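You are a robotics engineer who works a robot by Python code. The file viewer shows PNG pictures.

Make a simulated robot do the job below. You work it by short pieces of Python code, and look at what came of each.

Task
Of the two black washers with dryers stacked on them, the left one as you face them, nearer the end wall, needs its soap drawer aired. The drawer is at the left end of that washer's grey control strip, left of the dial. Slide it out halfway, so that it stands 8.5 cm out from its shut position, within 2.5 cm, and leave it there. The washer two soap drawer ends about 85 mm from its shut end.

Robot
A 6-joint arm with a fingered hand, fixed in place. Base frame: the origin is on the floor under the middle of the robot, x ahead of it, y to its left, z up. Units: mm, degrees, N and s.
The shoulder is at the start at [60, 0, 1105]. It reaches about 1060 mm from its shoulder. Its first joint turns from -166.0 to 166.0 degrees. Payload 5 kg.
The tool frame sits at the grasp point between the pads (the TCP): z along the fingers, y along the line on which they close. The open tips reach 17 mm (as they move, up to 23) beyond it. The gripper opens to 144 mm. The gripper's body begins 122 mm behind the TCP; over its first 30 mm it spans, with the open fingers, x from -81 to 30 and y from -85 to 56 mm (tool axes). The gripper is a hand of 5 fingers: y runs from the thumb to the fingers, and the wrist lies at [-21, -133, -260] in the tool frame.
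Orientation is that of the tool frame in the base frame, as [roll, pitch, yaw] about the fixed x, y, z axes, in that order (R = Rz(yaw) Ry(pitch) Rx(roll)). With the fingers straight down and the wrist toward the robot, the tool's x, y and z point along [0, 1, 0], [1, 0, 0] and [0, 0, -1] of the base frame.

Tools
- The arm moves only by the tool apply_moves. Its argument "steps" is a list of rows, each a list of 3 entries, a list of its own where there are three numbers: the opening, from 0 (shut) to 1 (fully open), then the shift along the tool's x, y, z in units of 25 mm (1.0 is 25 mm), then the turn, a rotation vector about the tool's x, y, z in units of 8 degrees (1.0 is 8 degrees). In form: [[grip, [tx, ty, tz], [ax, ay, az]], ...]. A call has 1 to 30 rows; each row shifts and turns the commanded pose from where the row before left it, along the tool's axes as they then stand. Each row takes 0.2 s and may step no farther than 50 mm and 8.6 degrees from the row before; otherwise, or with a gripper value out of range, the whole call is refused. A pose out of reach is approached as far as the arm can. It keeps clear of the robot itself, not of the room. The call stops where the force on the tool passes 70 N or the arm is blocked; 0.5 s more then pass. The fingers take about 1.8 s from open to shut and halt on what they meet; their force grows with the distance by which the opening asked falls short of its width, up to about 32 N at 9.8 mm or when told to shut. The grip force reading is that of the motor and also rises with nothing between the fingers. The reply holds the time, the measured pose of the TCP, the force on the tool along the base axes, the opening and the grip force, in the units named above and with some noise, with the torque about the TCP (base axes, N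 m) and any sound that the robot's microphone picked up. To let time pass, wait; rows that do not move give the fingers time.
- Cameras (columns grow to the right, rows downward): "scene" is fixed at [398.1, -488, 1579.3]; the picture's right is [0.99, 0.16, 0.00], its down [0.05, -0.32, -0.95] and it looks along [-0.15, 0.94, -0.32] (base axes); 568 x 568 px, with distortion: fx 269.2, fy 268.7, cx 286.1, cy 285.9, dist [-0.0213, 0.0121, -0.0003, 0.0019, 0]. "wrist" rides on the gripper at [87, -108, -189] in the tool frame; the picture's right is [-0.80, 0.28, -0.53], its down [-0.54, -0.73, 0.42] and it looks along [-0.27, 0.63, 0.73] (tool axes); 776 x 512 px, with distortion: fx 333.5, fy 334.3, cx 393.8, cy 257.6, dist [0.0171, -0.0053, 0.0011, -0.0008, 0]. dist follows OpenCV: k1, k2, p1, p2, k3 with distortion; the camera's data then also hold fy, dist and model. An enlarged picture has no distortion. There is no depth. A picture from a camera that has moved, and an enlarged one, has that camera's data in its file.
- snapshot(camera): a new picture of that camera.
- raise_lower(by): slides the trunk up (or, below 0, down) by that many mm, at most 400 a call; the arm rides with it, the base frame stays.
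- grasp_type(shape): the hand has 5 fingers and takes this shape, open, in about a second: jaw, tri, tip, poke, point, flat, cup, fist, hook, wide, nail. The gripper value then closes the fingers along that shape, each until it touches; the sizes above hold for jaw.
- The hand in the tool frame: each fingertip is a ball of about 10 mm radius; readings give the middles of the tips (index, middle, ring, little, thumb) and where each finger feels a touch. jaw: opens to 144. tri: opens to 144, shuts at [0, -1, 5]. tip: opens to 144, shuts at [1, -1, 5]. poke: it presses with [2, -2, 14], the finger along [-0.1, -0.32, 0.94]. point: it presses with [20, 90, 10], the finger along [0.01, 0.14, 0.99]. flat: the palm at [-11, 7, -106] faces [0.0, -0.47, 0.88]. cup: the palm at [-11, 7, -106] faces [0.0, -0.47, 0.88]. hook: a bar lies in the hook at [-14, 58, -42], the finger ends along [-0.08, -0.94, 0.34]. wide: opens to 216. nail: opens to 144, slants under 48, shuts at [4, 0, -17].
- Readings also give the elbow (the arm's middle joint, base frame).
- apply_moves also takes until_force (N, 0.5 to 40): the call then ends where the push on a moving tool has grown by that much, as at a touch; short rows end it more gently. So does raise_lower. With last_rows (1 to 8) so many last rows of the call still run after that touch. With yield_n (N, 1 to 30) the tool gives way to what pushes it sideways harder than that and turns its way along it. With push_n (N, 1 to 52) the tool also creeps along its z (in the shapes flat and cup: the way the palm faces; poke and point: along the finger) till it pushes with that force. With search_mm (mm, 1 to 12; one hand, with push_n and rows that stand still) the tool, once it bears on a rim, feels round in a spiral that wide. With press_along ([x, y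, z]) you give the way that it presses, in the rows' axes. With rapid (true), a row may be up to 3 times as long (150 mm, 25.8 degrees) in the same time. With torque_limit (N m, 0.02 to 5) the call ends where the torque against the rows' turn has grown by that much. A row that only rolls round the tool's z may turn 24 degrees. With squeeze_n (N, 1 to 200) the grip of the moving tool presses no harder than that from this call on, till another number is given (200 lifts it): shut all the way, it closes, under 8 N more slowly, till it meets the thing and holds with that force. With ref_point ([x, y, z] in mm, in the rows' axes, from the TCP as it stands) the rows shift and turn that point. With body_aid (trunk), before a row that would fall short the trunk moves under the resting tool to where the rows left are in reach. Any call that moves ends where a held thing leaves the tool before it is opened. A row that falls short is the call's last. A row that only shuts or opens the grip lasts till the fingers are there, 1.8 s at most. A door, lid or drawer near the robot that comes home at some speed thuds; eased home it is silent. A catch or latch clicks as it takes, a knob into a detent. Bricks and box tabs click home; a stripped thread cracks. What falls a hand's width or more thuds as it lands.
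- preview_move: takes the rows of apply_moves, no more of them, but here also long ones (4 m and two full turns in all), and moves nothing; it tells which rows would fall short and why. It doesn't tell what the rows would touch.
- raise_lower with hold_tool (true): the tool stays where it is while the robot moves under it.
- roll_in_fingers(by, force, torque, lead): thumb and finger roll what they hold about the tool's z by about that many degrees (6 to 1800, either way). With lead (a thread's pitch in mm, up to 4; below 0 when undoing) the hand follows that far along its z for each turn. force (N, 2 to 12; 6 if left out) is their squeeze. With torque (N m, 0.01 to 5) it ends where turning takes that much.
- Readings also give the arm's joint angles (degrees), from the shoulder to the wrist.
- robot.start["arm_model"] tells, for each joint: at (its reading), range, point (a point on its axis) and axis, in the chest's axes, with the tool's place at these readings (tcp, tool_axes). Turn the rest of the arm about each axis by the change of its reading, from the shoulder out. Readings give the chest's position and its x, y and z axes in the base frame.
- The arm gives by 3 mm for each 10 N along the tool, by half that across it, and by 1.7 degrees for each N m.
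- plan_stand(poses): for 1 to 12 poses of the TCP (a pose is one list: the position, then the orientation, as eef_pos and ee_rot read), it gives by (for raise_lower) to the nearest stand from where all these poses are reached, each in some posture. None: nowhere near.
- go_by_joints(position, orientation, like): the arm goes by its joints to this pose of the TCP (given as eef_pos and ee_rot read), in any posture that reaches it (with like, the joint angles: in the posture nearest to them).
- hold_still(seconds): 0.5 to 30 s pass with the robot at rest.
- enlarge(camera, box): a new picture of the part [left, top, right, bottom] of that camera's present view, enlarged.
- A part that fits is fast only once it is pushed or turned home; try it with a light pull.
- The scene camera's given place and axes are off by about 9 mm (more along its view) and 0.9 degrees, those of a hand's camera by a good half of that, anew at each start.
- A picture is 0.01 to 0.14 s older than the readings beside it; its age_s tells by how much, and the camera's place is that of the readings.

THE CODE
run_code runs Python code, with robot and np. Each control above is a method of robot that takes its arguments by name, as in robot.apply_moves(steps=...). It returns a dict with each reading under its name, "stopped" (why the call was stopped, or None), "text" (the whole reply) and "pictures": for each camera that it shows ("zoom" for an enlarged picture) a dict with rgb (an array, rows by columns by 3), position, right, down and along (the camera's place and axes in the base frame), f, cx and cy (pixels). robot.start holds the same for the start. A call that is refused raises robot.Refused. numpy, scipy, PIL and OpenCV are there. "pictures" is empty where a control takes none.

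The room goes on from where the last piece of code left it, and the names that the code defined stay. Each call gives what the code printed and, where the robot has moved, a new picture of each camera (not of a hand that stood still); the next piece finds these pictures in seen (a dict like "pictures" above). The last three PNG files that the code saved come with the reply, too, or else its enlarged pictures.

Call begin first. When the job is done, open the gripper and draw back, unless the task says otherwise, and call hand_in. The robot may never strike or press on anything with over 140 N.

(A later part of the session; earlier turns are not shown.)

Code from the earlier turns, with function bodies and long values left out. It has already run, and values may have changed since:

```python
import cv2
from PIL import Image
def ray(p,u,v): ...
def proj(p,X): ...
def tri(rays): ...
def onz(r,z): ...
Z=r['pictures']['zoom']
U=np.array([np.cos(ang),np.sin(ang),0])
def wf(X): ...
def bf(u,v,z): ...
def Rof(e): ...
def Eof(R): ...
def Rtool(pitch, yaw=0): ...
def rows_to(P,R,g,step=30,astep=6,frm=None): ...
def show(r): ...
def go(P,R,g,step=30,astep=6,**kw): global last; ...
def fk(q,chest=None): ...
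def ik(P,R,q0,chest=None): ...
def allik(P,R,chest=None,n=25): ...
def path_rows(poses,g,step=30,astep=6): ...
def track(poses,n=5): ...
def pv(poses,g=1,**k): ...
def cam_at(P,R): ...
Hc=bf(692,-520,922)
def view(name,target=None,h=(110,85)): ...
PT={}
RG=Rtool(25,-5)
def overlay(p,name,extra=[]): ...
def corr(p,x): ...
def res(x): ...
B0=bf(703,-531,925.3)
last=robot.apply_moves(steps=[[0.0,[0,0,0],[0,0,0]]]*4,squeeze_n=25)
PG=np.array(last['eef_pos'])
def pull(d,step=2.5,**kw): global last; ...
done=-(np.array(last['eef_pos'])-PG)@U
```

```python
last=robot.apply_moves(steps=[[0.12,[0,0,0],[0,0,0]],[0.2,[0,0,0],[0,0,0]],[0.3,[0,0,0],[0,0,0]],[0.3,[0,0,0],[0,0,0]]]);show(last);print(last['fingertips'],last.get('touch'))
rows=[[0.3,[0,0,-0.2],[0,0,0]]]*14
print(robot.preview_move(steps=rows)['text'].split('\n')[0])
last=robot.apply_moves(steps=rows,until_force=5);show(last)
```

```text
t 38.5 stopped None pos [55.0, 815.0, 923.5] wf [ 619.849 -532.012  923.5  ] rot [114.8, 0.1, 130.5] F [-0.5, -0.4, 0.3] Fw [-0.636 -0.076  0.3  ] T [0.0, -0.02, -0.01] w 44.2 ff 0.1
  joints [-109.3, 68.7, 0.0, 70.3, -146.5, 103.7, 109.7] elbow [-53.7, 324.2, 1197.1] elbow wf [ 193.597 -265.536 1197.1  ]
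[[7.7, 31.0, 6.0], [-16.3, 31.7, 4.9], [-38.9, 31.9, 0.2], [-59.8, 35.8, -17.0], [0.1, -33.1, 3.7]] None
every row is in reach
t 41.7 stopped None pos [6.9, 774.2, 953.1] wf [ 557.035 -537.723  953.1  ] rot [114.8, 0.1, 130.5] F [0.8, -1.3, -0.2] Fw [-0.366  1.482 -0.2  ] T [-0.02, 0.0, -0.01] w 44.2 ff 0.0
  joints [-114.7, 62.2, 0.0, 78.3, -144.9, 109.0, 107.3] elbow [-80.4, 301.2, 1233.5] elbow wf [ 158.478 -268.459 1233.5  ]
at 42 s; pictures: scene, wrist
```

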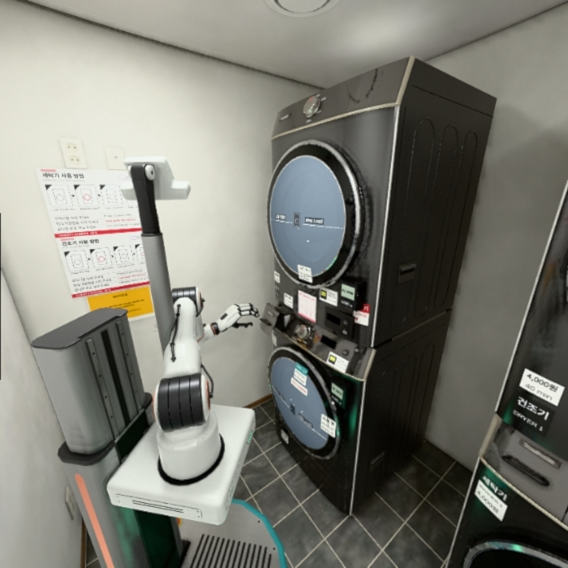

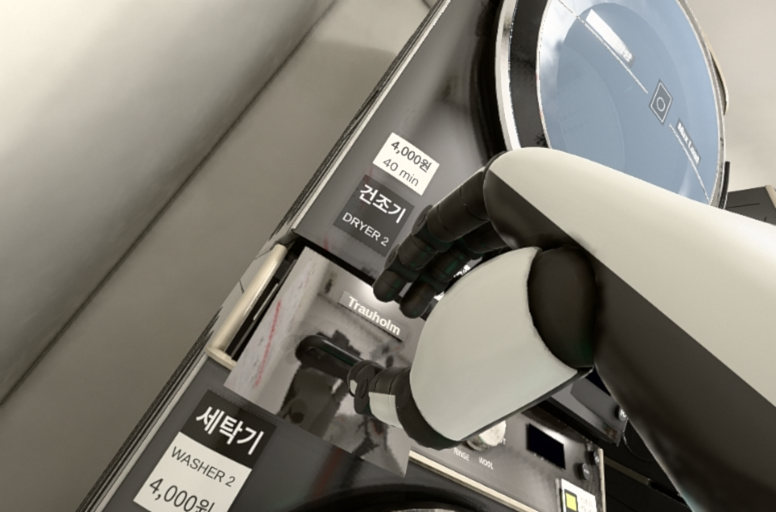

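```python
poses=[(bf(480,-535,935),Rtool(30,-5)),(bf(450,-500,880),Rtool(45))]
t=pv(poses);print(t);assert t.startswith('every')
last=robot.apply_moves(steps=path_rows(poses[:1],0.3,step=15,astep=4));show(last)
last=robot.apply_moves(steps=path_rows(poses[1:],1.0,step=15,astep=4),squeeze_n=200);show(last)
last=robot.hold_still(seconds=4);show(last)
WJ,ZJ=view('ZJ',target=Hc-85*U,h=(120,90))
Z2=robot.enlarge(camera='scene',box=[245,280,365,400])['pictures']['zoom']
for p,nm in ((ZJ,'ZJ.png'),(Z2,'Z2.png')):
    im=np.ascontiguousarray(p['rgb'].copy())
    if nm=='ZJ.png':
        for k in ('plate BL','plate BR','dr TL','dr TR','dr BL','dr BR'):
            c=proj(p,PT[k]-85*U)[0];cv2.circle(im,tuple(int(round(a)) for a in c),3,(255,0,0),-1)
    Image.fromarray(im).save(nm)
```

```text
every row is in reach
t 43.4 stopped None pos [-44.6, 715.6, 935.7] wf [ 479.141 -533.382  935.7  ] rot [120.1, -0.1, 130.6] F [-0.2, -0.2, -0.7] Fw [-0.283 -0.002 -0.7  ] T [-0.03, 0.0, -0.02] w 44.1 ff 0.0
  joints [-121.5, 58.1, 0.0, 85.5, -137.0, 109.9, 109.0] elbow [-109.4, 274.5, 1261.4] elbow wf [ 119.108 -270.429 1261.4  ]
t 44.9 stopped None pos [-42.1, 671.2, 879.0] wf [ 449.225 -500.478  879.   ] rot [134.7, -0.2, 135.4] F [0.4, 0.2, 0.4] Fw [0.423 0.145 0.4  ] T [0.0, 0.03, 0.01] w 136.9 ff 0.1
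  joints [-121.6, 49.7, 0.0, 100.0, -125.2, 91.1, 123.1] elbow [-92.7, 251.1, 1303.3] elbow wf [ 114.123 -242.117 1303.3  ]
t 48.9 stopped None pos [-42.6, 671.3, 878.8] wf [ 448.946 -500.905  878.8  ] rot [134.8, -0.1, 135.3] F [0.1, 0.8, 0.2] Fw [ 0.641 -0.489  0.2  ] T [-0.02, -0.03, 0.01] w 136.9 ff 0.1
  joints [-121.6, 49.8, 0.0, 99.8, -125.1, 91.1, 122.9] elbow [-96.7, 252.6, 1303.8] elbow wf [ 112.389 -246.021 1303.8  ]
at 49 s; pictures: scene, wrist, ZJ.png, Z2.png
```

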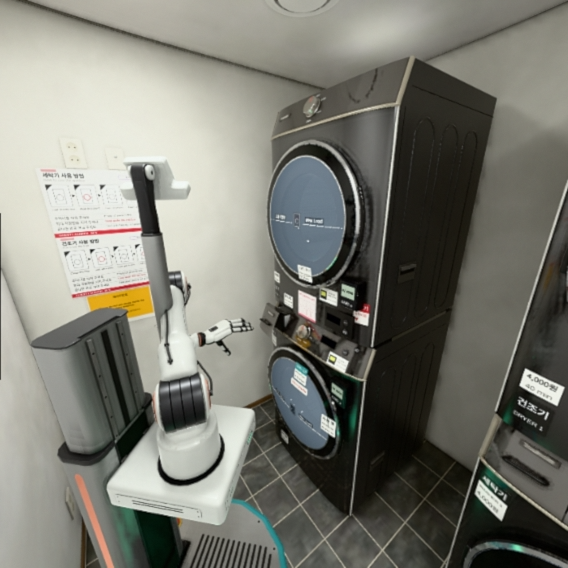

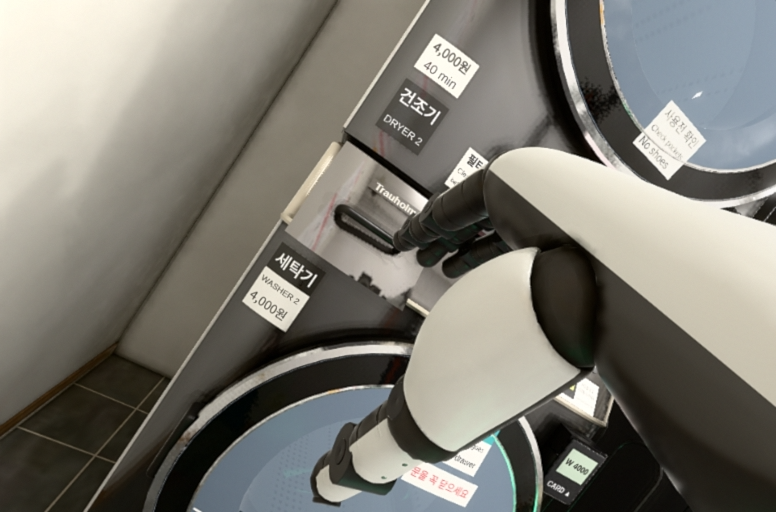

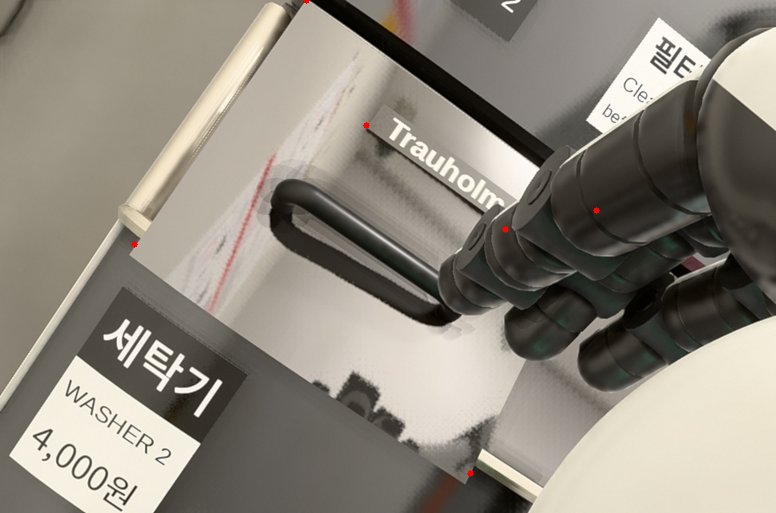

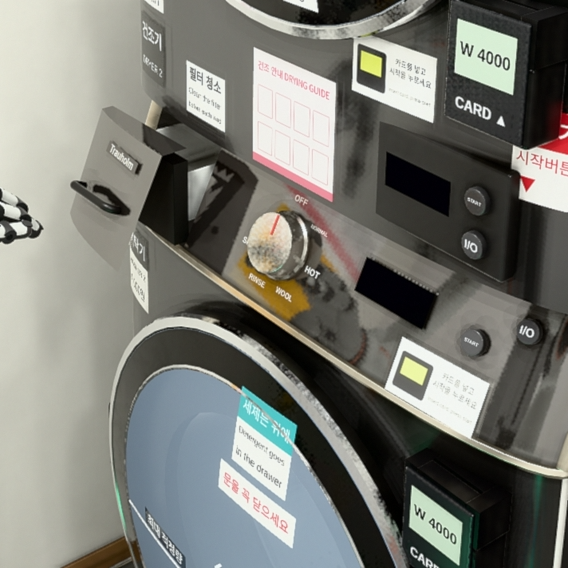

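```python
for nm,X,a,b in (('drawer top right',PT['dr TR'],(173,147),(165,149)),('handle left',bf(705,-565,924),(86,165),(71,184))):
    o0,d0=ray(Z,*a);X0=o0+d0*((X-o0)@d0)
    ds=np.arange(0,170,.5);e=np.linalg.norm(proj(Z2,X0-ds[:,None]*U)-b,axis=1)
    print(nm,'travel',ds[e.argmin()],'px residual',e.min().round(1))
```

```text
drawer top right travel 72.5 px residual 14.4
handle left travel 89.0 px residual 0.1
at 49 s; pictures: none, as the robot has not moved
```

```python
A=cv2.resize(Z['rgb'][100:200,100:200],None,fx=6,fy=6,interpolation=cv2.INTER_CUBIC)
B=cv2.resize(Z2['rgb'][118:218,87:187],None,fx=6,fy=6,interpolation=cv2.INTER_CUBIC)
Image.fromarray(np.hstack([A,B])).save('cmp.png')
g1=cv2.cvtColor(Z['rgb'],cv2.COLOR_RGB2GRAY);g2=cv2.cvtColor(Z2['rgb'],cv2.COLOR_RGB2GRAY)
m=cv2.matchTemplate(g2[120:200,80:170],g1[124:154,122:152],cv2.TM_CCOEFF_NORMED);_,sc,_,loc=cv2.minMaxLoc(m)
a=(137,139);b=(80+loc[0]+15,120+loc[1]+15);X=(PT['plate BL']+PT['plate BR'])/2
o0,d0=ray(Z,*a);X0=o0+d0*((X-o0)@d0)
e=np.linalg.norm(proj(Z2,X0-ds[:,None]*U)-b,axis=1);print('plate',sc,b,'travel',ds[e.argmin()],'px residual',e.min().round(1))
```

```text
plate 0.8540427684783936 (123, 157) travel 88.0 px residual 0.3
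at 49 s; pictures: cmp.png
```

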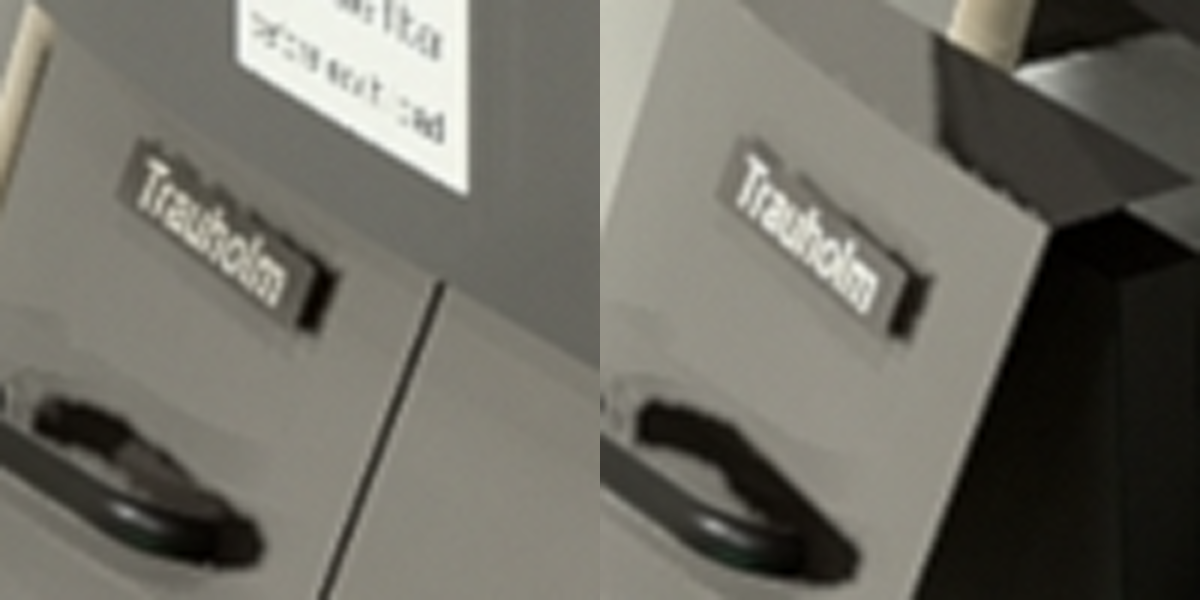

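Request:
hand_in()

```text
Handed in.
```

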